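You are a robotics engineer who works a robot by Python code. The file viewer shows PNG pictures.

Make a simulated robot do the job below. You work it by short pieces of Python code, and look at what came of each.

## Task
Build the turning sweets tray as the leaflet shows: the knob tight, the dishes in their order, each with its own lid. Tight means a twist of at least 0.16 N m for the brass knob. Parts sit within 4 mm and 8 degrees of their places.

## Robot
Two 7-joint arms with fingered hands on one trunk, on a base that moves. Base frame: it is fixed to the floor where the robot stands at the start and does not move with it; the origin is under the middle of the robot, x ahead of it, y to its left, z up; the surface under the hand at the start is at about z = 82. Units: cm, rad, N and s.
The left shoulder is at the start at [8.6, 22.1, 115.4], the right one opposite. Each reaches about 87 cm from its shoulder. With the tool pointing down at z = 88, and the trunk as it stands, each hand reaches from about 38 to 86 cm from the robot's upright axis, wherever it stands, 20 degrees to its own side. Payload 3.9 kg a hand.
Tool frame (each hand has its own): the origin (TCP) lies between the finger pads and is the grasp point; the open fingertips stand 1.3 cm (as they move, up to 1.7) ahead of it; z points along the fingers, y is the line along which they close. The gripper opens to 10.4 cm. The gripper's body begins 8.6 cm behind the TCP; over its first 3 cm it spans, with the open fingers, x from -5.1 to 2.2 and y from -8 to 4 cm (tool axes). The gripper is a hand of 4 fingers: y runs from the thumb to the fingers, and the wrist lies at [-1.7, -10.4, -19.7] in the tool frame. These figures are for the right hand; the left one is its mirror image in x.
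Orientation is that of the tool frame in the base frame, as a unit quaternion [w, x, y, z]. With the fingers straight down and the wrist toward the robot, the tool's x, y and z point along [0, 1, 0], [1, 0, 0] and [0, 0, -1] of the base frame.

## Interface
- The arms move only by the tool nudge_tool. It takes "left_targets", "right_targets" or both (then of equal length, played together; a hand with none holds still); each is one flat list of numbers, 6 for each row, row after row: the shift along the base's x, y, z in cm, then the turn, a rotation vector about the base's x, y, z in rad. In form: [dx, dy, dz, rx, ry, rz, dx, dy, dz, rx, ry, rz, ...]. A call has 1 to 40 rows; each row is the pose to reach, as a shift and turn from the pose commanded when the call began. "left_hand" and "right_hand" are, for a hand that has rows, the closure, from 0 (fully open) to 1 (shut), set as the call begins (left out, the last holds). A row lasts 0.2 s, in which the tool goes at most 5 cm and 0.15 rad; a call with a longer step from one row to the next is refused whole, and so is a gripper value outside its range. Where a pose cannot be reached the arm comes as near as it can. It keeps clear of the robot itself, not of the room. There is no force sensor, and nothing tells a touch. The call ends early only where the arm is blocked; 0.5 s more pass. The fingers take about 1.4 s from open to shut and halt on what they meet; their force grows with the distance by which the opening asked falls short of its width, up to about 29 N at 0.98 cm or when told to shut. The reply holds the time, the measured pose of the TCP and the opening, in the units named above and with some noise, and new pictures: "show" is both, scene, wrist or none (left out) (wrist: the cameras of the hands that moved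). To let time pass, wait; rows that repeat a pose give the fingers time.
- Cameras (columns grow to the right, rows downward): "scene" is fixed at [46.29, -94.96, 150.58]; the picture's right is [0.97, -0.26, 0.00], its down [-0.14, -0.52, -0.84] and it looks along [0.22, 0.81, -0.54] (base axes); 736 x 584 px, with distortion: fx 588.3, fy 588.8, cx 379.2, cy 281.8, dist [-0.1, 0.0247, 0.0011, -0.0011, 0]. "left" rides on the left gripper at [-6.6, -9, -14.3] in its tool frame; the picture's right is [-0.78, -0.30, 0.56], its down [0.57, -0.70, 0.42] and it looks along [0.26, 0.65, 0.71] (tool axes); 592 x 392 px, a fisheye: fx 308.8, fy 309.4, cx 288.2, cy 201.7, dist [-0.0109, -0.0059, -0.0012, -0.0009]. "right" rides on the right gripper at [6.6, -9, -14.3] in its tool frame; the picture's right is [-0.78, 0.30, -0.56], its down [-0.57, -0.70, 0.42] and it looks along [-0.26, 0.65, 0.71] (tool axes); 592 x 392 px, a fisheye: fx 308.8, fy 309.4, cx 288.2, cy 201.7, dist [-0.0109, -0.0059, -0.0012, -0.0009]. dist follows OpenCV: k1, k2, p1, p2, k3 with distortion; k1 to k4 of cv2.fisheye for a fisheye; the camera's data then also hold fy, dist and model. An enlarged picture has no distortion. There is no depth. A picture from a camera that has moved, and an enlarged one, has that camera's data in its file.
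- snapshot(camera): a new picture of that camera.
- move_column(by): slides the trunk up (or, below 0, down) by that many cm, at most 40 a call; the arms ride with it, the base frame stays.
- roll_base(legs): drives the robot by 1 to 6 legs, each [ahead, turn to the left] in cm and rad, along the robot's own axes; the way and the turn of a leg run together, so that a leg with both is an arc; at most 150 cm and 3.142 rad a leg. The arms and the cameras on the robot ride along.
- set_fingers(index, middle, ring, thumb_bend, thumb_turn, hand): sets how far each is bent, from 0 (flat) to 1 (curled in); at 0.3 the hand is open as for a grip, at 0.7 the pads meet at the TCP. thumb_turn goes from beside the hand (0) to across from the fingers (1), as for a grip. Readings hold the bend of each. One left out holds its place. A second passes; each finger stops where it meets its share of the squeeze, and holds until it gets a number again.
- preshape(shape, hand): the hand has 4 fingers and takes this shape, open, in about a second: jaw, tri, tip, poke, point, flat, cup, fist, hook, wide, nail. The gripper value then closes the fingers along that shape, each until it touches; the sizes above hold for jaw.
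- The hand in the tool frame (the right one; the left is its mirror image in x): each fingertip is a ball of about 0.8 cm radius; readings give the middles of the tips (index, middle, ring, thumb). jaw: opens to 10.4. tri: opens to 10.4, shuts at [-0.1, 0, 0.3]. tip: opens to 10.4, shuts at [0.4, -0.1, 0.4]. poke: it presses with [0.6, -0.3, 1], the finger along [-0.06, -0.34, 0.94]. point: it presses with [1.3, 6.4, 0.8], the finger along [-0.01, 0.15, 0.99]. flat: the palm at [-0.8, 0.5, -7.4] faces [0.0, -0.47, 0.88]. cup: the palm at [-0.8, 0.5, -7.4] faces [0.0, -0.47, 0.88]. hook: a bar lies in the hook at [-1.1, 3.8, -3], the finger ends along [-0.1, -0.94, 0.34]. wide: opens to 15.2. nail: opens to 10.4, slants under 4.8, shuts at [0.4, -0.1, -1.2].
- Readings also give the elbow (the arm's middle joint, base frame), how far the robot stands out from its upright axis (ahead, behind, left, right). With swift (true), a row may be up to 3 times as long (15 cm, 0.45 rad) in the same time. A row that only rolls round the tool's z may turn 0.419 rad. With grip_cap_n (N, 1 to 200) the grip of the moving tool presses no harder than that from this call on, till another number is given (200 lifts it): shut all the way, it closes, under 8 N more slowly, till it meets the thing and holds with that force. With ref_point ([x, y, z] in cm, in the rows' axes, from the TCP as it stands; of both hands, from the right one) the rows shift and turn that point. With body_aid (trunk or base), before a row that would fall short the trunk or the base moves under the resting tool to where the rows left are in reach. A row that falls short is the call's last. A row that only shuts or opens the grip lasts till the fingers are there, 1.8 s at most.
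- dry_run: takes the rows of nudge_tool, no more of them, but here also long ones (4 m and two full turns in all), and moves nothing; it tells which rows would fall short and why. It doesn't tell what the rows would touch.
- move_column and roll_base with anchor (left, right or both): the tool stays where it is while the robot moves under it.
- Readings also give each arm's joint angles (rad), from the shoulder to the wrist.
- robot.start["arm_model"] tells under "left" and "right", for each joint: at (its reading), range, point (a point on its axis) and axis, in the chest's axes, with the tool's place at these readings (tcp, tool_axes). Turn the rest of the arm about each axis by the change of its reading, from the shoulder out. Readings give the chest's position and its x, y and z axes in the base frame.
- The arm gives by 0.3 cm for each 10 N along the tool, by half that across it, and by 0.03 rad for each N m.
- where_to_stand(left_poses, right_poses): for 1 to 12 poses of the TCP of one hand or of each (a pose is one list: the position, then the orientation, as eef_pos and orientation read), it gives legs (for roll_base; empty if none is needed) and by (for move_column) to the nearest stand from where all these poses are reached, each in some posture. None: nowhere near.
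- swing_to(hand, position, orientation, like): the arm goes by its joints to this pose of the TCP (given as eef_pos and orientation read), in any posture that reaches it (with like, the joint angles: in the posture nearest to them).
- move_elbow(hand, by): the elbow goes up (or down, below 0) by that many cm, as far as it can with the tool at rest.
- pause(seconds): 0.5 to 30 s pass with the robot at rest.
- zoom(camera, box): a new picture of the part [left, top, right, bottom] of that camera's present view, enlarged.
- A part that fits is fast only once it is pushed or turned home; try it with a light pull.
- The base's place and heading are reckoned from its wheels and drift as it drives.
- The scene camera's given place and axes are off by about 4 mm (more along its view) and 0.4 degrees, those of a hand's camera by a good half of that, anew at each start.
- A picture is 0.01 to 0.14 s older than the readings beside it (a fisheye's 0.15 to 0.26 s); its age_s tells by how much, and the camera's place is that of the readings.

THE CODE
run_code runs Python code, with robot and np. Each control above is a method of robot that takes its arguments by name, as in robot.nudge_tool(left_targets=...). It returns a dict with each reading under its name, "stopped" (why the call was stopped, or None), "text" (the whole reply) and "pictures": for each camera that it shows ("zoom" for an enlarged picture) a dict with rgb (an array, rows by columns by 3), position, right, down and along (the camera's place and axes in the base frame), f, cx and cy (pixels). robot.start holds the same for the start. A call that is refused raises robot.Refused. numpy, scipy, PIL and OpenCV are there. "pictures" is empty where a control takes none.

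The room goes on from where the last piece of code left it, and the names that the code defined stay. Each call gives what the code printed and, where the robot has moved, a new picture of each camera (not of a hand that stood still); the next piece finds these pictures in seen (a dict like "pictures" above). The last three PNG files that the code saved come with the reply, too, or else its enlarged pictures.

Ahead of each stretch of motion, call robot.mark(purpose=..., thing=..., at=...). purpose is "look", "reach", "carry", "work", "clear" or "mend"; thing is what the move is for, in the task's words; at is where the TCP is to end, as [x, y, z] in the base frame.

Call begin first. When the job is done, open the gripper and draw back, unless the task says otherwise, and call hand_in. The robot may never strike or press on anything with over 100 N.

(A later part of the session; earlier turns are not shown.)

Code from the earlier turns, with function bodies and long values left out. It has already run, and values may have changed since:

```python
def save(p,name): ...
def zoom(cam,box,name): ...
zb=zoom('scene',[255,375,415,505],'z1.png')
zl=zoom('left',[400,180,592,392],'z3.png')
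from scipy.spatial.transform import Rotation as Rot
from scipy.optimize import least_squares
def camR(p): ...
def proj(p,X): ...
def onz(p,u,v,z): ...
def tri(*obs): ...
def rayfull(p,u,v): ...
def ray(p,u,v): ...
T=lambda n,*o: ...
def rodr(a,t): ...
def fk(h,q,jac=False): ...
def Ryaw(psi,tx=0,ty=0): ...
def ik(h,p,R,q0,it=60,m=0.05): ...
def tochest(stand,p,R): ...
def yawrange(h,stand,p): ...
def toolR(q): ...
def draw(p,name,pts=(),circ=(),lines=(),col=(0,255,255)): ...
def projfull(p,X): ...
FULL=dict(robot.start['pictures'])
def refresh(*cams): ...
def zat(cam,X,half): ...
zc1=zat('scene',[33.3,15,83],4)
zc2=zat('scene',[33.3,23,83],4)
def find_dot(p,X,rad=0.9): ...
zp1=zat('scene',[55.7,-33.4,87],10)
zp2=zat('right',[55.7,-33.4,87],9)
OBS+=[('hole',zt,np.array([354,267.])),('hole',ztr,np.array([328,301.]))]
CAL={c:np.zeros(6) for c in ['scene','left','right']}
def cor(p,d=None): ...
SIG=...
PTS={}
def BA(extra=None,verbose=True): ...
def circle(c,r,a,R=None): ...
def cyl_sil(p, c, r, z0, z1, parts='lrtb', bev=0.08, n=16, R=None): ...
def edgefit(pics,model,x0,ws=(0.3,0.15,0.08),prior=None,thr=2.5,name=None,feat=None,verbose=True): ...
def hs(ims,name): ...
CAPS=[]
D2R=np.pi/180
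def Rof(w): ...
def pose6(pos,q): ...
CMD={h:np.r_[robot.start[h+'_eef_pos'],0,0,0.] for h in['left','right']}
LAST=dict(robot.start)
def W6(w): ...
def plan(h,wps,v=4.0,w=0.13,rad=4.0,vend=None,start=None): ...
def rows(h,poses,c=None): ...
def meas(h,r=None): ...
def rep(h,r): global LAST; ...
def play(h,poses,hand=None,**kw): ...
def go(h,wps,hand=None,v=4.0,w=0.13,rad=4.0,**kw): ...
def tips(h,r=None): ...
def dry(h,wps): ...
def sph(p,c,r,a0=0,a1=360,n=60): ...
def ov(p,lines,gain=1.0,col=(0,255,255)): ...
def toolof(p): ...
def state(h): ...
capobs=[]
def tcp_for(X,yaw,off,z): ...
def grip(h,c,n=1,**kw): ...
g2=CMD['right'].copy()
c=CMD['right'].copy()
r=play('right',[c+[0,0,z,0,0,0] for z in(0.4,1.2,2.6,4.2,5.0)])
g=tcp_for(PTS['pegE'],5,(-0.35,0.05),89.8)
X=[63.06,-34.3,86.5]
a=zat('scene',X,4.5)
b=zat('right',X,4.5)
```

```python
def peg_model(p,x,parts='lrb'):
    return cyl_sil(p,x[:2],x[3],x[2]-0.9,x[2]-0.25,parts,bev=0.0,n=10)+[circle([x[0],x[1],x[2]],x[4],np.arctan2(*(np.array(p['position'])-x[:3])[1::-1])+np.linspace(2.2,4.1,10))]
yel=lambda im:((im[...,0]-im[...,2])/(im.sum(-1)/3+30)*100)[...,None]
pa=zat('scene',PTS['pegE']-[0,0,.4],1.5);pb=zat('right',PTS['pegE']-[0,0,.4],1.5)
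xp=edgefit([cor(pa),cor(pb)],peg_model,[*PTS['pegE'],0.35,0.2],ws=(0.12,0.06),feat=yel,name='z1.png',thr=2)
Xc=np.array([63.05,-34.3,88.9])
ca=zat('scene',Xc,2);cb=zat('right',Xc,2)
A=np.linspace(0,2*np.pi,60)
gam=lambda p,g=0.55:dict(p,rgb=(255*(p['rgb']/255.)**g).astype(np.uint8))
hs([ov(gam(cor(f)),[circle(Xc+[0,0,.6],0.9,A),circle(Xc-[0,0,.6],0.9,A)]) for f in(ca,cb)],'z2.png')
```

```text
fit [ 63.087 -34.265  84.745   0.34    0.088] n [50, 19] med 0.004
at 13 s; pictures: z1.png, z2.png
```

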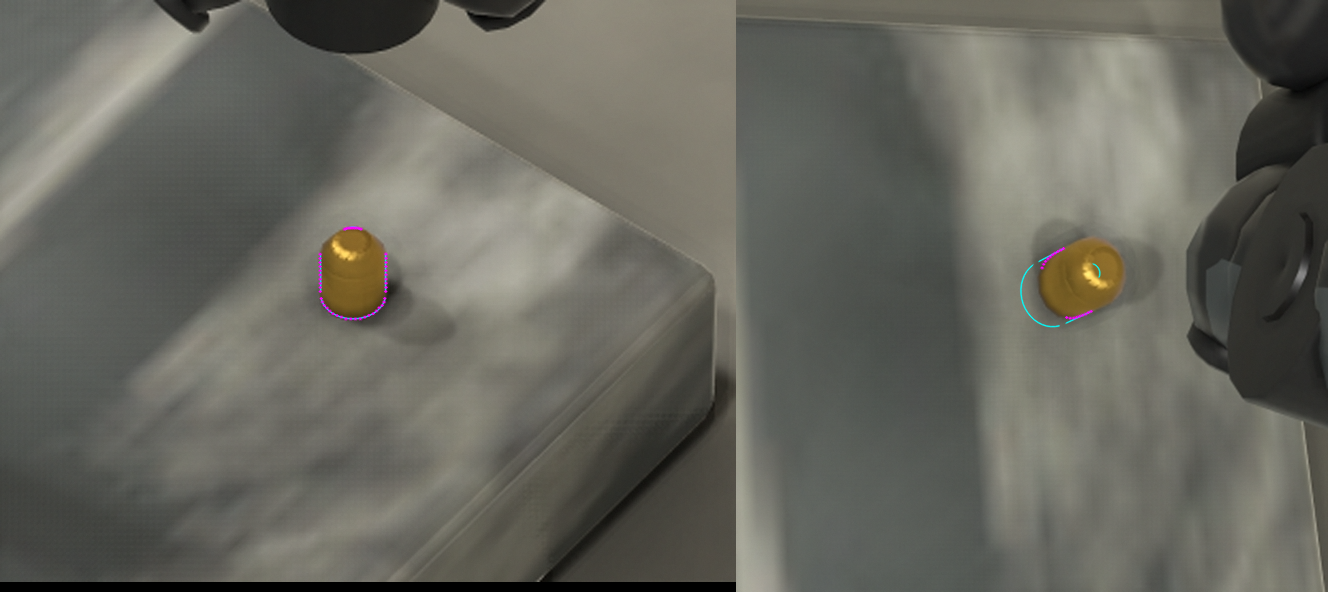

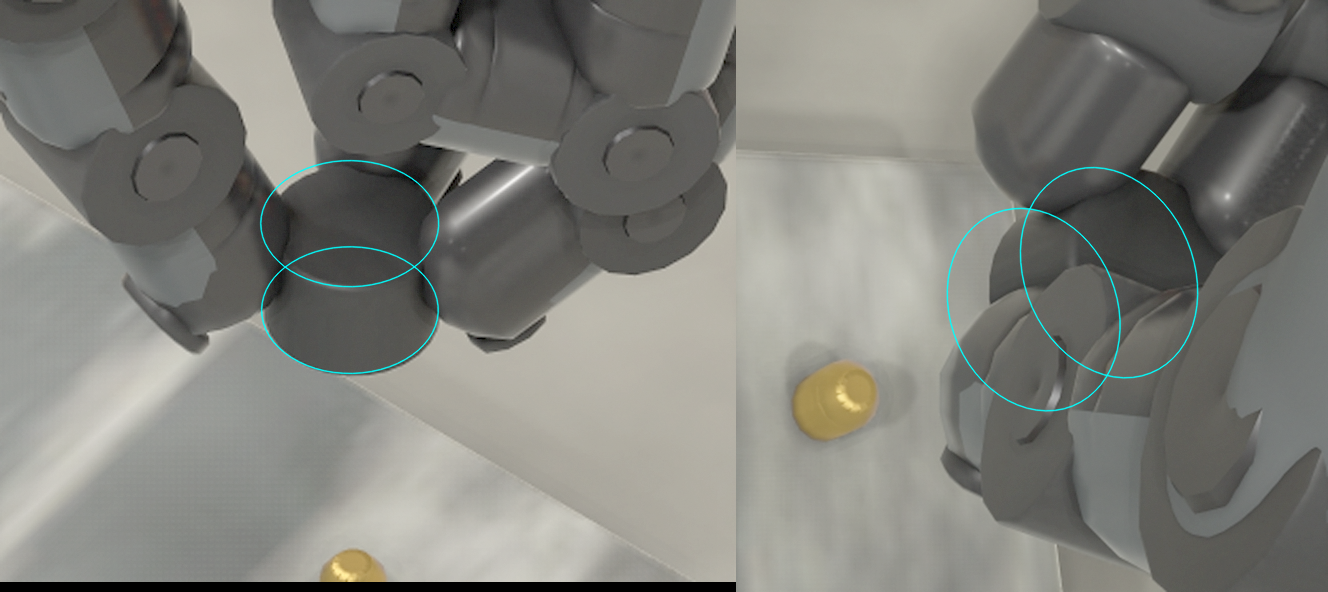

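```python
def cap_model(p,x,sc=((-70,70),(-45,45),(150,205)),rc=((-50,-15),None,(140,170))):
    c=np.array(x[:3]);R=Rot.from_rotvec([x[3],x[4],0]).as_matrix();v=np.array(p['position'])-c;a0=np.arctan2(v[1],v[0])
    rg=sc if p['cam']=='scene' else rc;out=[]
    for k,(z,r) in zip(rg,[(-0.585,0.885),(0.57,0.87),(0.585,0.885)]):
        if k is not None:out.append(circle([0,0,z],r,a0+np.linspace(k[0],k[1],max(8,int((k[1]-k[0])/3)))*D2R)@R.T+c)
    return out
x0=[63.04,-34.55,89.15,0,0]
hs([ov(gam(cor(f)),cap_model(cor(f),x0)) for f in(ca,cb)],'z1.png')
xc=edgefit([gam(cor(ca)),gam(cor(cb))],lambda p,x:cap_model(p,x,sc=((-70,70),None,(150,200))),x0,ws=(0.2,0.1,0.05),thr=1.5,name='z2.png',prior=lambda x:[x[3]/0.1,x[4]/0.1])
hs([ov(gam(cor(f)),[circle([0,0,z],0.885,A)@Rot.from_rotvec([xc[3],xc[4],0]).as_matrix().T+xc[:3] for z in(-.585,.585)]) for f in(ca,cb)],'z3.png')
```

```text
fit [ 63.006 -34.591  89.125  -0.018   0.046] n [62, 10] med 0.004
at 13 s; pictures: z1.png, z2.png, z3.png
```

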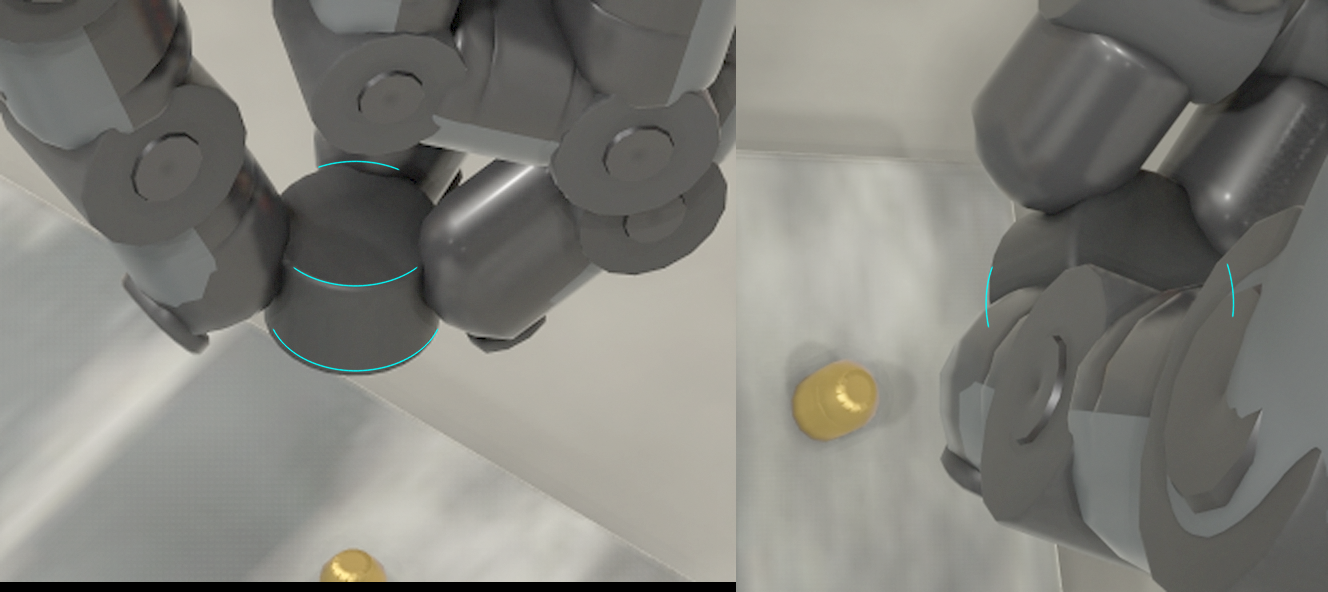

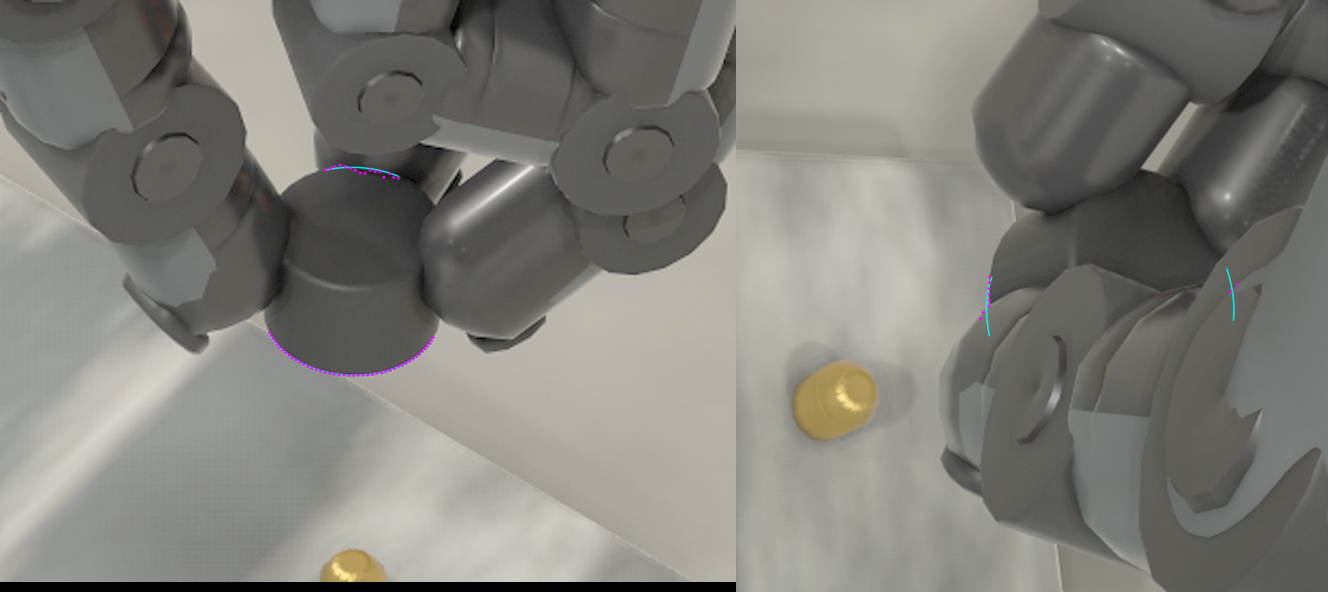

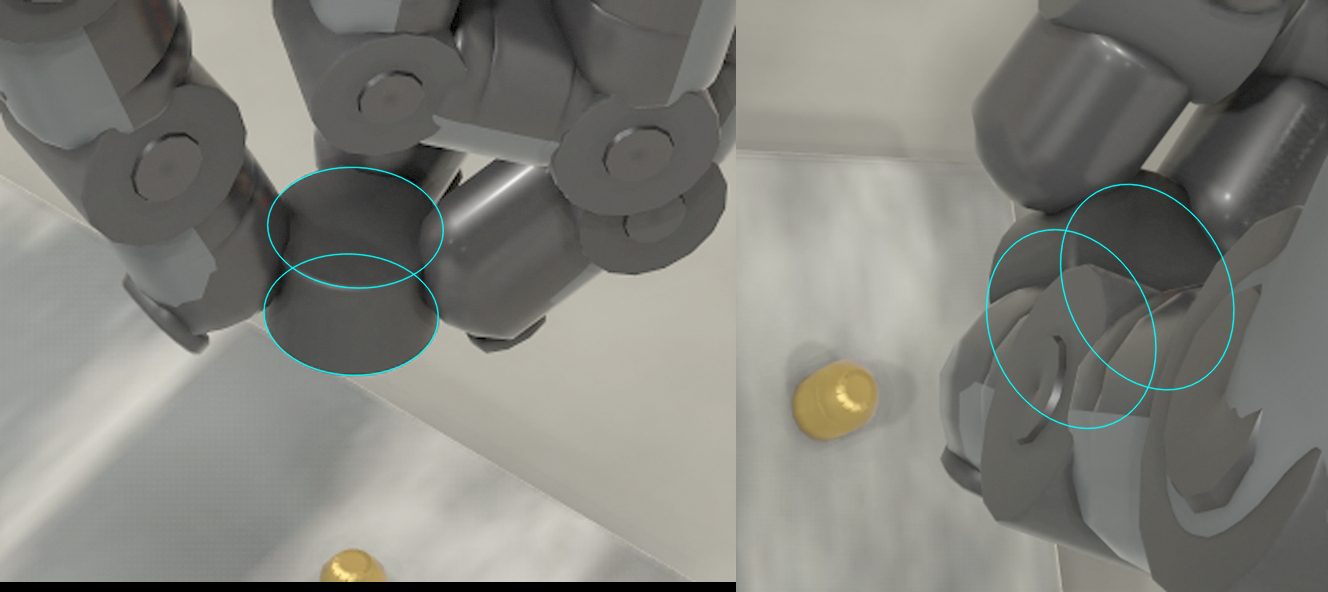

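```python
def dirfit(z,model,X,x0=(),prior=None,**kw):
    zc=cor(z);v=np.array(X)-zc['position'];v/=np.linalg.norm(v);r_=np.cross(v,zc['down']);r_/=np.linalg.norm(r_);d_=np.cross(v,r_)
    y=edgefit([zc],lambda p,y:model(p,np.array(X)+y[0]*r_+y[1]*d_,y[2:]),[0,0,*x0],prior=prior,**kw)
    return proj(zc,np.array(X)+y[0]*r_+y[1]*d_),y
PH=0.7
def peg_sil(p,c,e=()):
    # outline of the peg: convex hull of its profile, c = top middle
    prof=[(-PH,0.34),(-0.22,0.34),(-0.12,0.31),(-0.04,0.24),(0,0.17)] if len(e)==0 else [(-e[0],0.34),(-0.22,0.34),(-0.12,0.31),(-0.04,0.24),(0,0.17)]
    return [hull3(p,c,prof)]
def hull3(p,c,prof,a0=0,a1=360,n=60,R=None):
    # silhouette points of a convex body of revolution, by support direction
    c=np.array(c,float);v=c-p['position'];v/=np.linalg.norm(v);up=np.array([0,0,1.]) if R is None else R[:,2]
    e2=up-v*(v@up);e2/=np.linalg.norm(e2);e1=np.cross(v,e2);a=np.linspace(a0,a1,n)*D2R
    N=np.cos(a)[:,None]*e1+np.sin(a)[:,None]*e2;nz=N@up;H=N-nz[:,None]*up;hn=np.linalg.norm(H,axis=1)
    pr=np.array(prof);s=pr[None,:,0]*nz[:,None]+pr[None,:,1]*hn[:,None];k=s.argmax(1)
    return c+pr[k,0][:,None]*up+pr[k,1][:,None]*H/hn[:,None]
for z in(pa,pb):
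    u,y=dirfit(z,peg_sil,PTS['pegE'],[0.75],ws=(0.2,0.1,0.05),feat=yel,thr=2,name='z1.png' if z is pa else 'z2.png')
xc=edgefit([gam(cor(ca)),gam(cor(cb))],lambda p,x:cap_model(p,np.r_[x[:3]+(x[5]*np.array([.87,.23,.44]) if p['cam']=='right' else 0),x[3:5]],sc=((-70,70),None,(150,200)),rc=((-75,-42),None,(-145,-125))),[63.0,-34.6,89.12,0,0,0.15],ws=(0.12,0.08,0.05),thr=1.5,name='z3.png',prior=lambda x:[x[3]/0.1,x[4]/0.1])
```

```text
fit [-0.011 -0.034  0.75 ] n [60] med 0.005
fit [-0.084  0.104  0.707] n [60] med 0.003
fit [ 63.017 -34.548  89.083  -0.008   0.023   0.14 ] n [61, 19] med 0.003
at 13 s; pictures: z1.png, z2.png, z3.png
```

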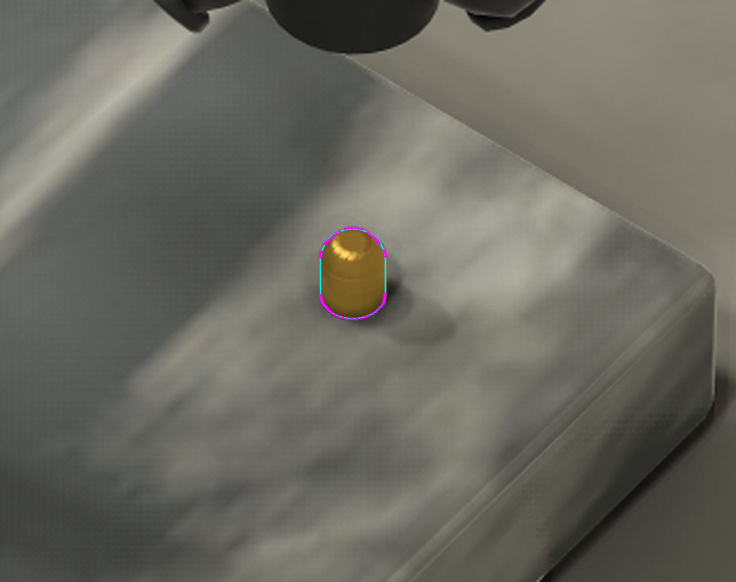

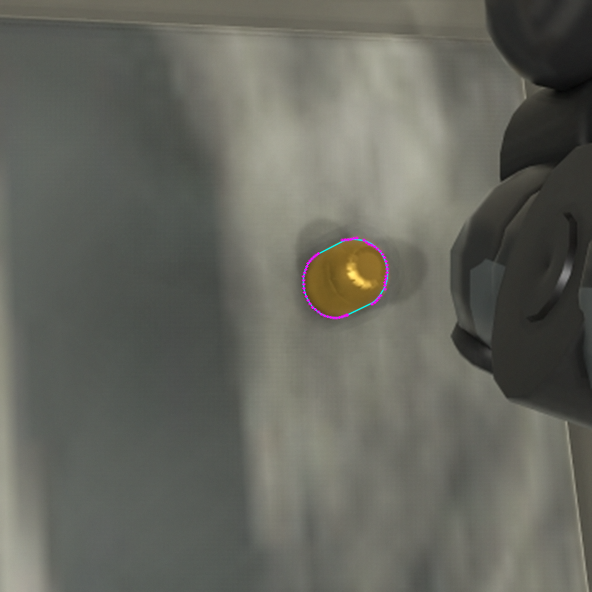

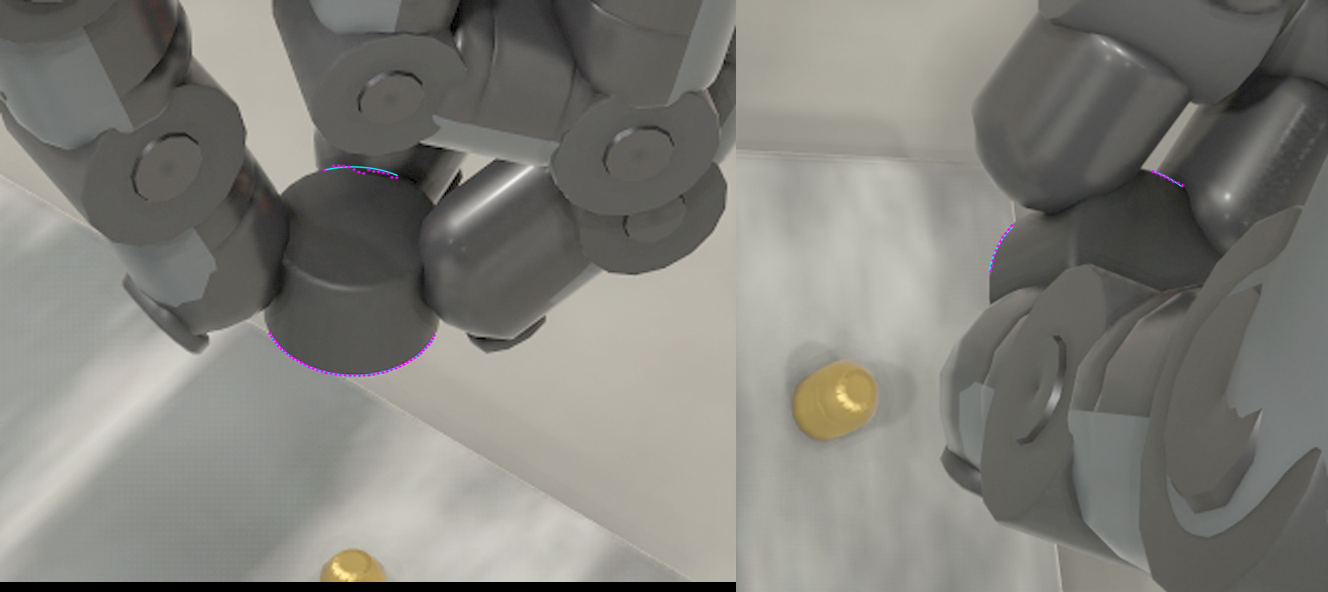

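```python
PH=0.72
def obs_peg(n,z):
    u,y=dirfit(z,peg_sil,PTS[n],ws=(0.25,0.12,0.05),feat=yel,thr=2,verbose=False);return (n,z,u)
def obs_flowers(cam,names):
    out=[]
    for n in names:
        X=np.mean([PTS[n+str(j)] for j in range(4) if n+str(j) in PTS],axis=0);u=projfull(FULL[cam],X)[0]
        H,W=FULL[cam]['rgb'].shape[:2]
        if not(0<u[0]<W and 0<u[1]<H):continue
        z=zat(cam,X,6)
        for j in range(4):
            if n+str(j) in PTS:
                f=find_dot(cor(z),PTS[n+str(j)],0.6)
                if f is not None:out.append((n+str(j),z,f[0]))
    return out
OBS=[o for o in OBS if not o[0].startswith('peg')]
for n in['pegN','pegE','pegS','pegW']:
    OBS.append(obs_peg(n,zp2))
    OBS.append(obs_peg(n,zat('scene',PTS[n],1.5) if n!='pegN' else zb) if n!='pegN' else (n,zp1,np.array([361.5,177.5])))
OBS.append(obs_peg('pegE',pb));OBS.append(obs_peg('pegN',zat('right',PTS['pegN'],1.5)))
o=obs_flowers('right',['G1','Y1']);print(len(o));OBS+=o
# caps on the tray, seen by scene, left and right
for i,x in enumerate(CAPS):
    if i==2:continue
    X=[x[0],x[1],82.71];OBS+=[('cap%d'%i,zc1 if i<2 else zc2,proj(cor(zc1 if i<2 else zc2),X)),('cap%d'%i,zl,proj(cor(zl),X)),('cap%d'%i,*capobs[i])]
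cB=xc[:3]-Rot.from_rotvec([xc[3],xc[4],0]).as_matrix()[:,2]*0.6
uca=proj(cor(ca),cB);ucb=proj(cor(cb),cB+xc[5]*np.array([.87,.23,.44]))
OBS+=[('held0',ca,uca),('held0',cb,ucb)]
E,eps=BA()
for e,k in zip(E,eps):print(k,e.round(4))
for n in ['G10','cap0','cap3','pegN','pegE','pegS','pegW','post','hole','held0']:print(n,PTS[n])
```

```text
8
scene [ 0.2   0.23 -0.31] [0.001 0.001 0.004] sd [0.15 0.16 0.19]
left [ 0.12 -0.19 -0.07] [ 0.002 -0.001 -0.002] sd [0.14 0.15 0.17]
right [-0.26 -0.   -0.4 ] [ 0.001 -0.003 -0.002] sd [0.15 0.12 0.17]
rms 0.006 worst [('pegN', 'scene', 0, np.float64(0.025)), ('pegN', 'right', 0, np.float64(0.013)), ('pegN', 'right', 5, np.float64(0.012)), ('cap0', 'right', 1, np.float64(0.011))]
ep 0.007 0.0005
('left', 0) [ 0.001 -0.002 -0.     0.    -0.    -0.   ]
('right', 0) [ 0.011 -0.006 -0.004  0.001  0.     0.   ]
('right', 1) [ 0.004 -0.     0.001  0.     0.    -0.   ]
('right', 5) [-0.019  0.007  0.001 -0.001 -0.001 -0.   ]
G10 [71.899 -1.486 82.963]
cap0 [33.499 12.826 82.684]
cap3 [33.723 24.339 82.702]
pegN [ 57.005 -25.893  84.674]
pegE [ 63.094 -34.386  84.664]
pegS [ 54.599 -40.486  84.661]
pegW [ 48.507 -31.992  84.658]
post [ 55.808 -33.199  90.805]
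hole [ 90.312 -31.698  82.925]
held0 [ 63.037 -34.577  88.464]
at 13 s; pictures: 146_zoom.png, 147_zoom.png, 148_zoom.png
```

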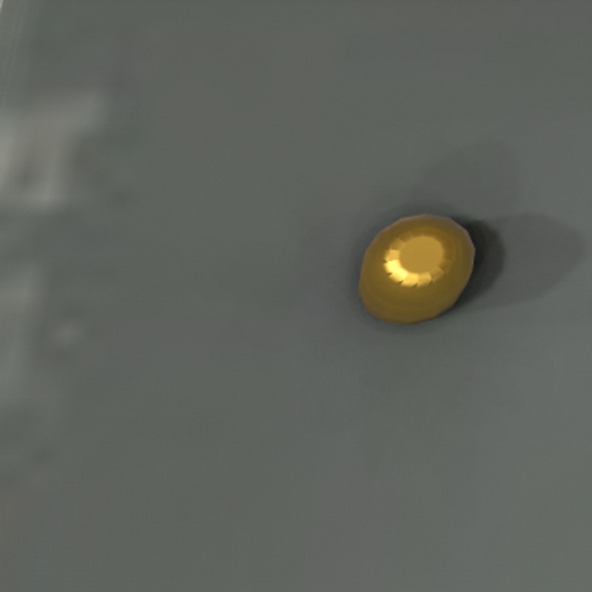

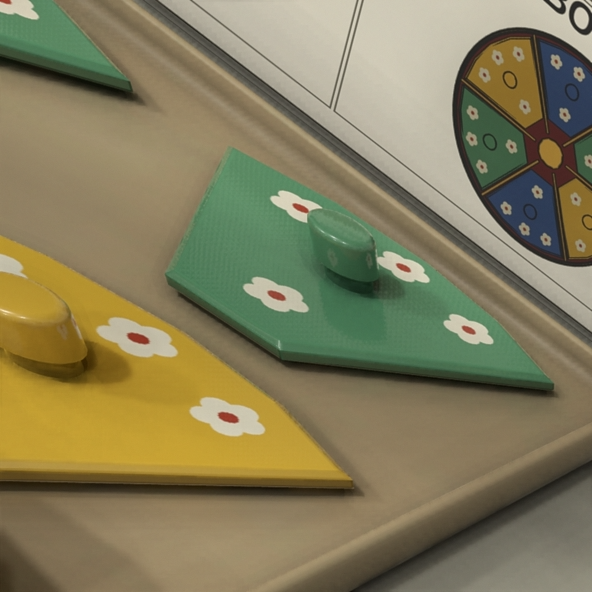

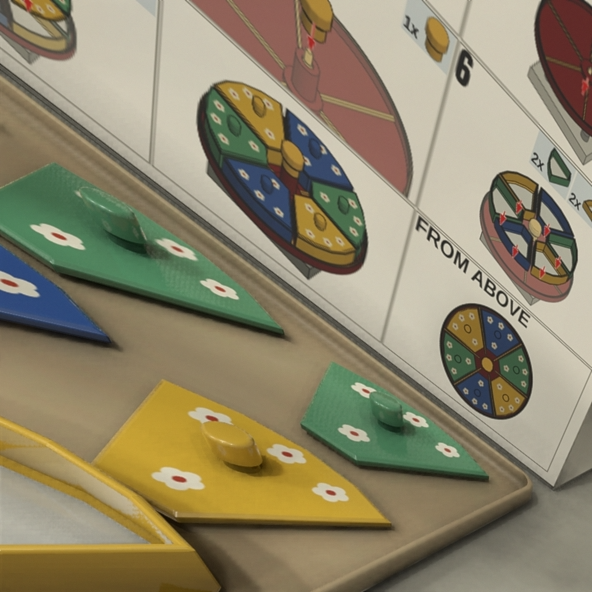

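```python
m0=state('right');mr0=meas('right')
d=PTS['pegE']-PTS['held0'];c=CMD['right'].copy()
go('right',[c+[d[0],d[1],-2,0,0,0],c+[d[0],d[1],d[2]+0.25,0,0,0]],v=1.5,rad=1)
refresh('scene','right');m1=state('right');mr1=meas('right')
print('moved',(m1-m0).round(2),(mr1-mr0).round(2),'wanted',d)
ca2=zat('scene',PTS['pegE']+[0,0,.3],1.5)
X=PTS['held0']+(m1-m0)[:3]+[0,0,0.6]
u,y=dirfit(ca2,lambda p,c,e:cap_model(p,np.r_[c,xc[3:5]],sc=((-70,-30),None,None))+cap_model(p,np.r_[c,xc[3:5]],sc=((30,70),None,None))+cap_model(p,np.r_[c,xc[3:5]],sc=((-25,25),None,None)),X,ws=(0.15,0.08,0.05),name='z1.png')
print('cap bottom by scene at that height',onz(cor(ca2),*u,X[2])-[0,0,.6],'pred',X-[0,0,.6],'peg',PTS['pegE'])
```

```text
err [ 0.12  0.05  0.22 -0.26 -0.23  0.02]
right t 14.4 cmd [ 63.03 -33.78  86.25   5.     0.     0.  ] err [ 0.04  0.16  0.   -0.22 -0.16 -0.17] w 0.86 stop None
   ["right joints allow a turn about the tool's z of: [2.793, -1.92]"]
err [ 0.16  0.19  0.04 -0.24 -0.15 -0.01]
moved [ 0.09  0.32 -3.73  0.02  0.09 -0.03] [ 0.04  0.34 -3.81  0.    0.01 -0.16] wanted [ 0.057  0.191 -3.8  ]
fit [-0.024 -0.116] n [41] med 0.003
cap bottom by scene at that height [ 63.108 -34.416  84.734] pred [ 63.128 -34.253  84.734] peg [ 63.094 -34.386  84.664]
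at 14 s; pictures: scene, right, z1.png
```

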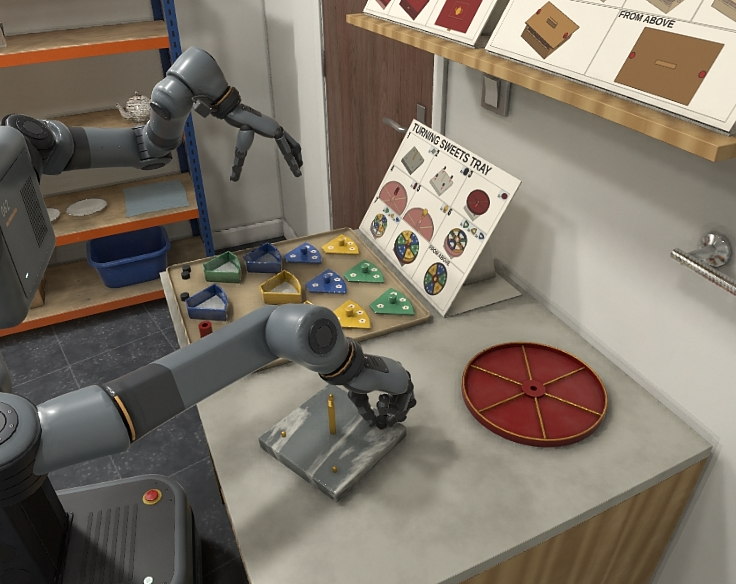

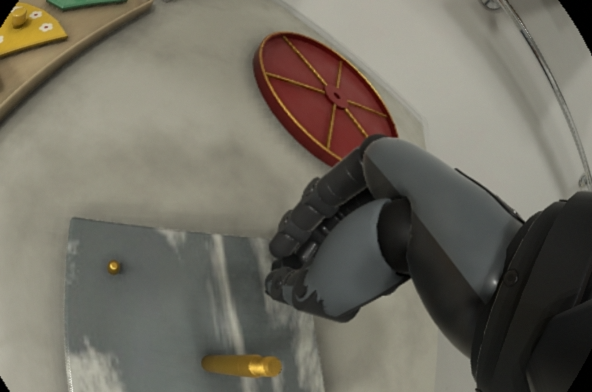

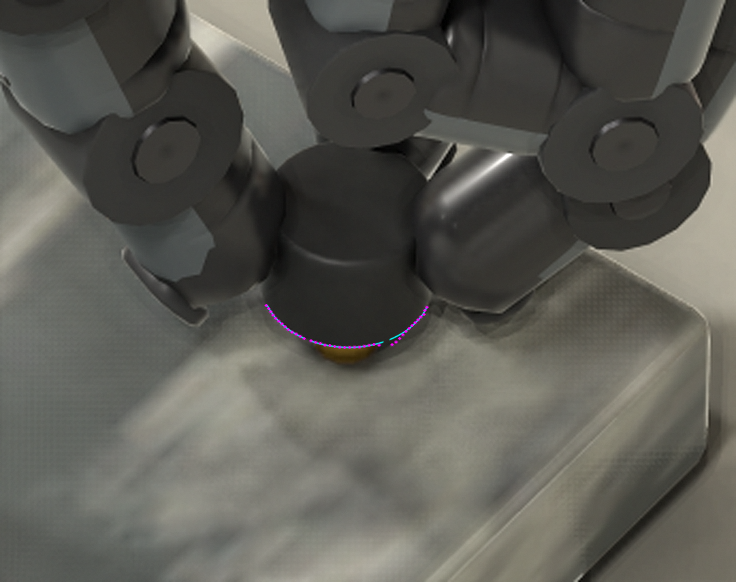

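```python
def handshift(z_list,names,extra=None):
    # true offset of the hand camera from its reading, from known points
    def res(e):
        r=[e[:3]/0.12,e[3:]/0.002]
        for (z,u),n in zip(z_list,names):
            zc=cor(z);o,d=ray(zc,*u);X=PTS[n] if isinstance(n,str) else n
            r.append(np.cross(X-(o+e[:3]),Rot.from_rotvec(e[3:]).apply(d))/0.015)
        if extra:r.append(extra(e))
        return np.concatenate(r)
    return least_squares(res,np.zeros(6)).x
oN=obs_peg('pegN',zat('right',PTS['pegN'],1.5))
zpo=zat('right',PTS['post']-[0,0,.5],1.5)
def top_model(p,c,e=()):
    return [hull3(p,c,[(-1.0,0.39),(-0.08,0.39),(0,0.33)],-10,190)]
up,y=dirfit(zpo,top_model,PTS['post'],ws=(0.25,0.12,0.05),feat=yel,thr=2,name='z1.png')
cb2=zat('right',X,2)
# held cap: fixed in the hand camera
q=(PTS['held0']-cor(cb)['position'])@camR(cor(cb));Xn=cor(cb2)['position']+camR(cor(cb2))@q
o_s,d_s=ray(cor(ca2),*proj(cor(ca2),onz(cor(ca2),*u,X[2])-[0,0,.6]))
e=handshift([(oN[1],oN[2])],['pegN'],extra=lambda e:np.cross(Xn+e[:3]+np.cross(e[3:],Xn-cb2['position'])-o_s,d_s)/0.015)
print(e,Xn,Xn+e[:3]+np.cross(e[3:],Xn-cb2['position']),PTS['pegE'])
print('post seen',onz(cor(zpo),*up,PTS['post'][2]),PTS['post'])
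hs([gam(cb),gam(cb2)],'z2.png')
```

```text
fit [0.074 0.08 ] n [60] med 0.004
[ 0.026 -0.004 -0.165  0.     0.     0.   ] [ 63.126 -34.254  84.734] [ 63.148 -34.254  84.565] [ 63.094 -34.386  84.664]
post seen [ 55.839 -33.086  90.805] [ 55.808 -33.199  90.805]
at 14 s; pictures: z1.png, z2.png
```

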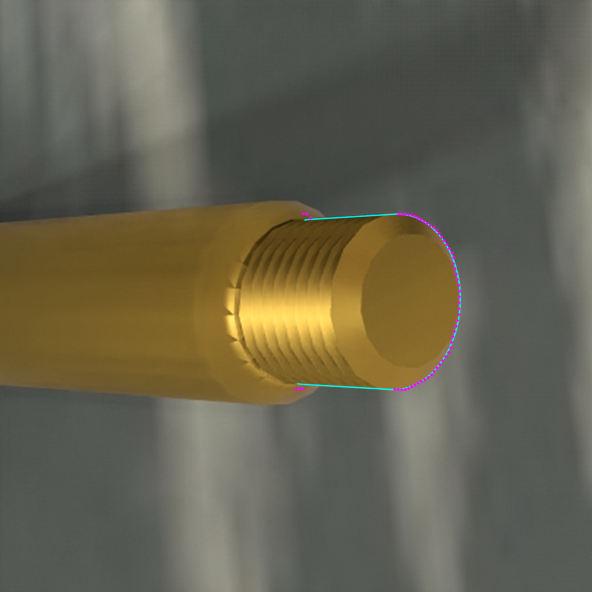

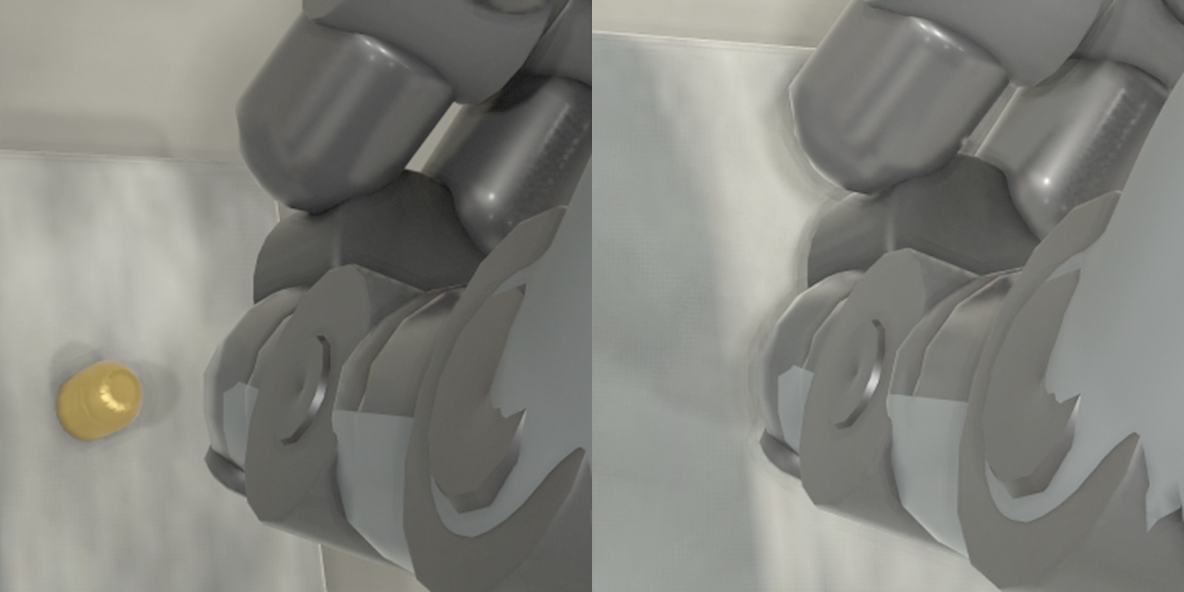

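```python
import inspect
SE=[0.07,0.0015]
def BA(extra=None,verbose=True):
    names=sorted({o[0] for o in OBS if sum(1 for k in OBS if k[0]==o[0])>1})
    X0=np.array([tri(*[(cor(o[1]),*o[2]) for o in OBS if o[0]==n])[0] for n in names])
    ob=[o for o in OBS if o[0] in names]
    eps=sorted({(o[1]['cam'],o[1]['ep']) for o in ob if o[1]['cam']!='scene'})
    cams=list(CAL)
    Rs=np.array([camR(o[1]) for o in ob]);Os=np.array([o[1]['position'] for o in ob],float)
    D=np.array([[(o[2][0]-o[1]['cx'])/o[1]['f'],(o[2][1]-o[1]['cy'])/o[1]['f'],1] for o in ob]);D/=np.linalg.norm(D,axis=1)[:,None]
    ci=np.array([cams.index(o[1]['cam']) for o in ob]);ei=np.array([eps.index((o[1]['cam'],o[1]['ep'])) if o[1]['cam']!='scene' else -1 for o in ob]);pi=np.array([names.index(o[0]) for o in ob])
    ne=len(eps);se=np.repeat(SE,3)
    def parts(x): return x[:18].reshape(3,6),x[18:18+6*ne].reshape(ne,6),x[18+6*ne:].reshape(-1,3)
    def err(x):
        C,E,X=parts(x);d=C[ci]+np.vstack([E,np.zeros(6)])[ei]
        o=Os+np.einsum('nij,nj->ni',Rs,d[:,:3]);dd=np.einsum('nij,nj->ni',Rs,Rot.from_rotvec(d[:,3:]).apply(D))
        return np.cross(X[pi]-o,dd)
    def res(x):
        C,E,X=parts(x)
        r=[err(x).ravel()/0.015,(C/np.array([SIG[c] for c in cams])).ravel(),(E/se).ravel()]
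        fl=[i for i,n in enumerate(names) if n[0] in 'GYB' and len(n)==3]
        r.append((X[fl,2]-X[fl,2].mean())/0.01)
        pg=[names.index(n) for n in['pegN','pegE','pegS','pegW']]
        r.append((X[pg,2]-X[pg,2].mean())/0.01);r.append((X[pg,:2].mean(0)-X[names.index('post'),:2])/0.01)
        r.append((X[pg[0]]+X[pg[2]]-X[pg[1]]-X[pg[3]])/0.01)
        if extra:r.append(extra(dict(zip(cams,C)),dict(zip(names,X))))
        return np.concatenate(r)
    s=least_squares(res,np.r_[np.concatenate([CAL[c] for c in cams]),np.zeros(6*ne),X0.ravel()],loss='soft_l1',f_scale=2,x_scale='jac')
    C,E,X=parts(s.x)
    for c,v in zip(cams,C):CAL[c]=v.copy()
    PTS.update(dict(zip(names,X)));e=np.linalg.norm(err(s.x),axis=1)
    if verbose:
        for i,c in enumerate(cams):print(c,CAL[c][:3].round(2),CAL[c][3:].round(4))
        print('rms',np.sqrt((e**2).mean()).round(3),'worst',[(ob[i][0],ob[i][1]['cam'],ob[i][1]['ep'],float(e[i].round(3))) for i in np.argsort(-e)[:4]])
        for k,v in zip(eps,E):
            R=Rs[list(ei).index(eps.index(k))];print(k,(R@v[:3]).round(2),(R@v[3:]).round(4))
OBS=[o for o in OBS if o[0]!='post']
tm2=lambda p,c,e=():[hull3(p,c,[(-0.6,0.39),(-0.08,0.39),(0,0.33)],-10,190)]
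zps=zat('scene',PTS['post'],1.5)
def topface(p,c,e=()):return [circle(c,0.30,A)]
u1,_=dirfit(zps,tm2,PTS['post'],ws=(0.12,0.05),thr=2,name='z1.png')
u2,_=dirfit(zp2,tm2,PTS['post'],ws=(0.12,0.05),feat=yel,thr=2,name='z2.png')
OBS+=[('post',zps,u1),('post',zp2,u2),('post',zpo,up),oN]
OBS+=[('held1',ca2,proj(cor(ca2),o_s+80*d_s)),('held1',cb2,proj(cor(cb2),Xn))]
o=obs_flowers('right',['G1','Y1']);print(len(o));OBS+=o
BA()
for n in ['pegN','pegE','pegS','pegW','post','held0','held1']:print(n,PTS[n])
```

```text
fit [0.015 0.019] n [59] med 0.003
fit [ 0.011 -0.049] n [60] med 0.002
3
scene [ 0.3   0.25 -0.32] [0.001 0.001 0.005]
left [ 0.08 -0.17  0.01] [ 0.002 -0.002 -0.002]
right [-0.24 -0.06 -0.35] [ 0.    -0.004 -0.001]
rms 0.006 worst [('pegN', 'scene', 0, 0.034), ('held1', 'right', 6, 0.015), ('held1', 'scene', 6, 0.014), ('pegN', 'right', 6, 0.013)]
('left', 0) [ 0.01 -0.02  0.  ] [-0. -0.  0.]
('right', 0) [0.02 0.02 0.01] [ 0.    -0.001  0.   ]
('right', 1) [ 0.01  0.01 -0.01] [-0.    -0.     0.001]
('right', 5) [-0.01  0.04 -0.06] [-0.001  0.001 -0.   ]
('right', 6) [-0.05 -0.03  0.08] [ 0.001  0.    -0.   ]
pegN [ 57.086 -25.855  84.598]
pegE [ 63.183 -34.356  84.594]
pegS [ 54.681 -40.464  84.592]
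pegW [ 48.584 -31.962  84.594]
post [ 55.884 -33.16   90.763]
held0 [ 63.128 -34.545  88.391]
held1 [ 63.227 -34.33   84.612]
at 14 s; pictures: z1.png, z2.png
```

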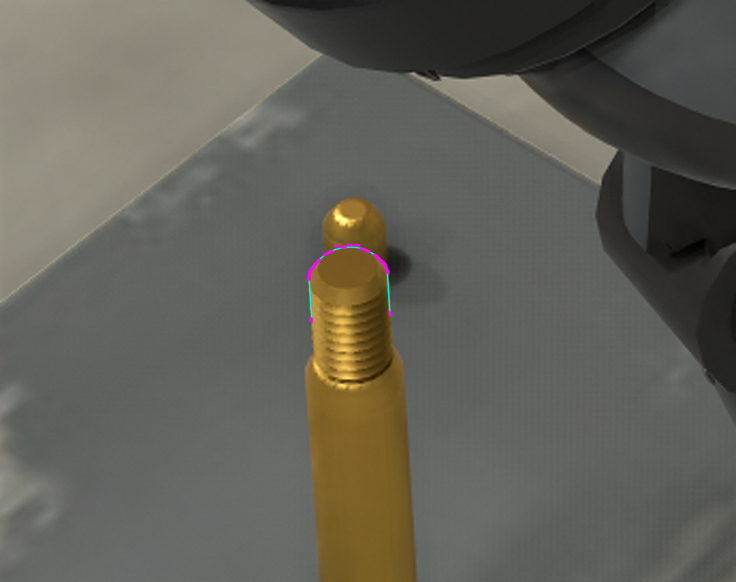

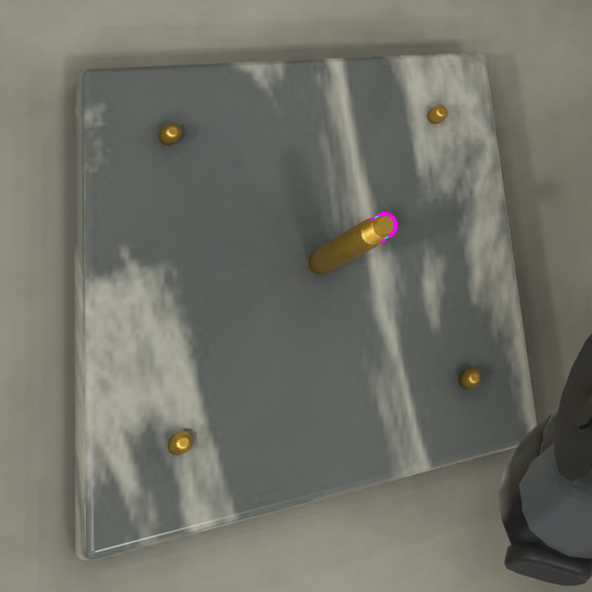

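```python
robot.mark(purpose='work',thing='press first black cap on its peg',at=[63.0,-33.8,85.2])
c=CMD['right'].copy()+[-0.04,-0.03,0,0,0,0]
r=play('right',[c+[0,0,-z,0,0,0] for z in(0.2,0.45,0.7,0.95,1.15,1.15)]);print(r['right_fingertips'])
refresh('scene','right');state('right')
def seat(n,name='z1.png',dz=0,sc=((-70,70),None,None)):
    z=zat('scene',PTS[n],1.5);X=PTS[n]+[0,0,-PH+0.6+dz]
    u,y=dirfit(z,lambda p,c,e:cap_model(p,np.r_[c,0,0],sc=sc),X,ws=(0.2,0.1,0.05),name=name,verbose=False,thr=1.5)
    o,d=ray(cor(z),*u);t=((X-o)[:2]@d[:2])/(d[:2]@d[:2]);P=o+t*d
    print(n,'cap bottom above base top',round(P[2]-0.6-(PTS[n][2]-PH),3),'side',(P-X)[:2].round(2));return z
z=seat('pegE')
```

```text
right t 15.7 cmd [ 62.99 -33.81  85.1    5.     0.     0.  ] err [ 0.03 -0.02  0.39 -0.22 -0.48 -0.18] w 0.93 stop None
   ["right joints allow a turn about the tool's z of: [2.793, -1.92]"]
[[0.8, 0.94, 0.35], [-1.04, 1.21, 0.45], [-2.99, -0.42, -6.51], [0.02, -1.32, 0.35]]
err [ 0.02  0.18  0.51 -0.3  -0.38 -0.14]
pegE cap bottom above base top -0.069 side [ 0.04 -0.01]
at 16 s; pictures: scene, right, z1.png
```

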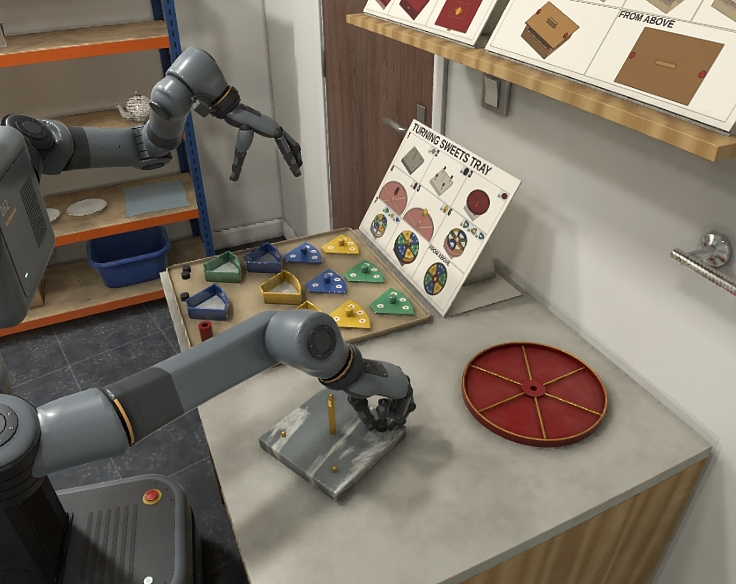

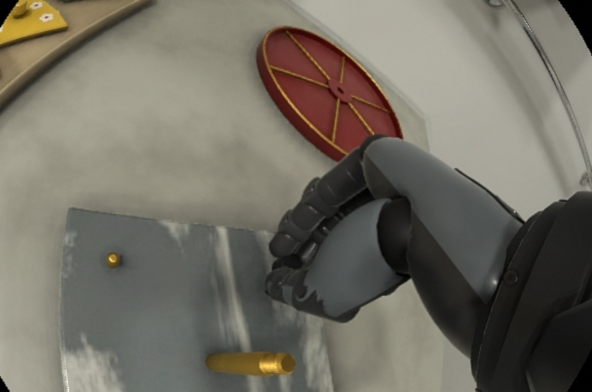

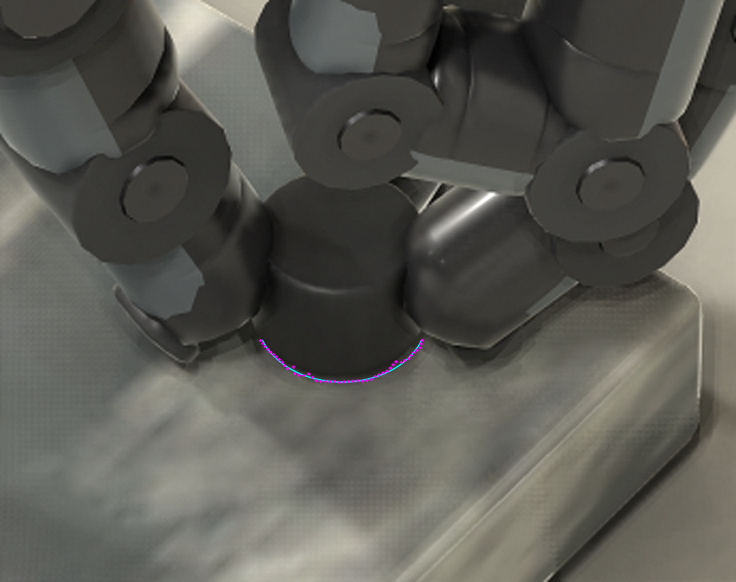

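```python
c=CMD['right'].copy()
r=play('right',[c+[0,0,z,0,0,0] for z in(0.3,0.55,0.75)],hand=1.0,grip_cap_n=3);print(r['right_fingertips'])
refresh('scene','right');state('right')
z=seat('pegE')
```

```text
right t 16.8 cmd [ 62.99 -33.81  85.85   5.     0.     0.  ] err [ 0.03 -0.03 -0.08 -0.22 -0.16 -0.01] w 0.77 stop None
   ["right joints allow a turn about the tool's z of: [2.793, -1.92]"]
[[0.75, 1.0, 0.38], [-1.11, 1.29, 0.32], [-3.07, -0.45, -6.26], [-0.06, -1.52, 0.22]]
err [ 0.08  0.21 -0.16 -0.35 -0.23 -0.05]
pegE cap bottom above base top -0.035 side [ 0.03 -0.01]
at 17 s; pictures: scene, z1.png
```

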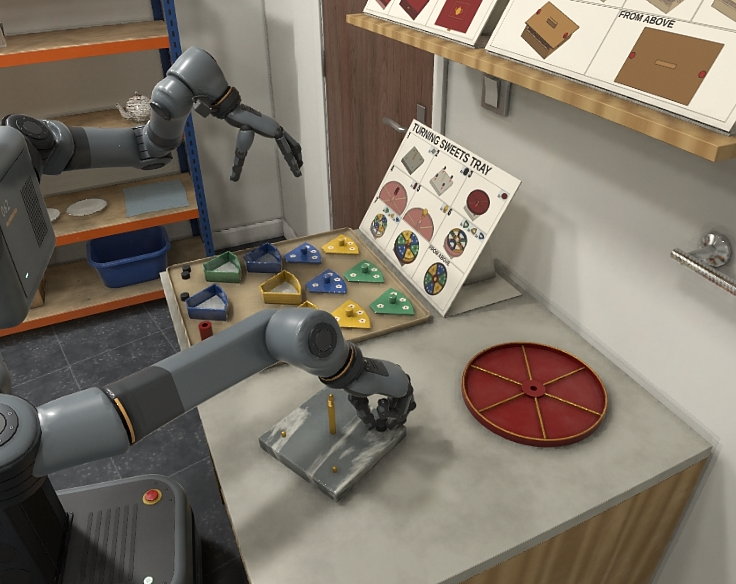

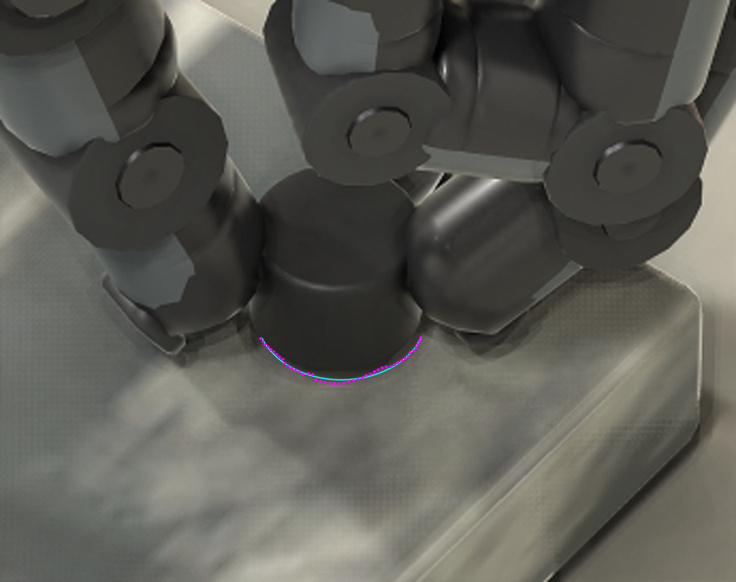

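```python
CAPXY=[np.array(PTS['cap0'][:2]),None,np.array([33.6,21.7]),np.array(PTS['cap3'][:2])]
print(CAPXY)
robot.mark(purpose='reach',thing='second black cap',at=[33.5,21.6,83.85])
c=CMD['right'].copy()
g=tcp_for(CAPXY[2],18,(0.08,0.1),88)
P=plan('right',[c+[0,0,8,0,0,0],[55,-10,96,12],[42,14,94,18],g],rad=6)
play('right',np.vstack([c,P]),hand=0.765,grip_cap_n=12)
def meas_cap(xy,parts='lrtb',name='z1.png'):
    refresh('scene','right');m=state('right');X=[xy[0],xy[1],82.68];z=zat('right',X,2.5)
    u,y=dirfit(z,lambda p,c,e:cyl_sil(p,c[:2],0.91,c[2]-0.61,c[2]+0.61,parts),X,ws=(0.4,0.2,0.08),name=name)
    P=onz(cor(z),*u,82.68);print('cap at',P);return P,m
P,m=meas_cap(CAPXY[2])
zz=zat('right',[37,8,84],7);save(zz,'z2.png')
```

```text
[array([33.567, 12.894]), None, array([33.6, 21.7]), array([33.789, 24.416])]
right t 22.4 cmd [33.53 21.59 88.   18.    0.    0.  ] err [ 0.02 -0.02  0.12 -0.34 -0.04 -0.25] w 2.45 stop None
   ["right joints allow a turn about the tool's z of: [0.873, -1.92]"]
err [-0.04  0.22  0.17 -0.28 -0.12 -0.21]
fit [0.052 0.018] n [96] med 0.005
cap at [33.568 21.751 82.68 ]
at 22 s; pictures: scene, right, z1.png, z2.png
```

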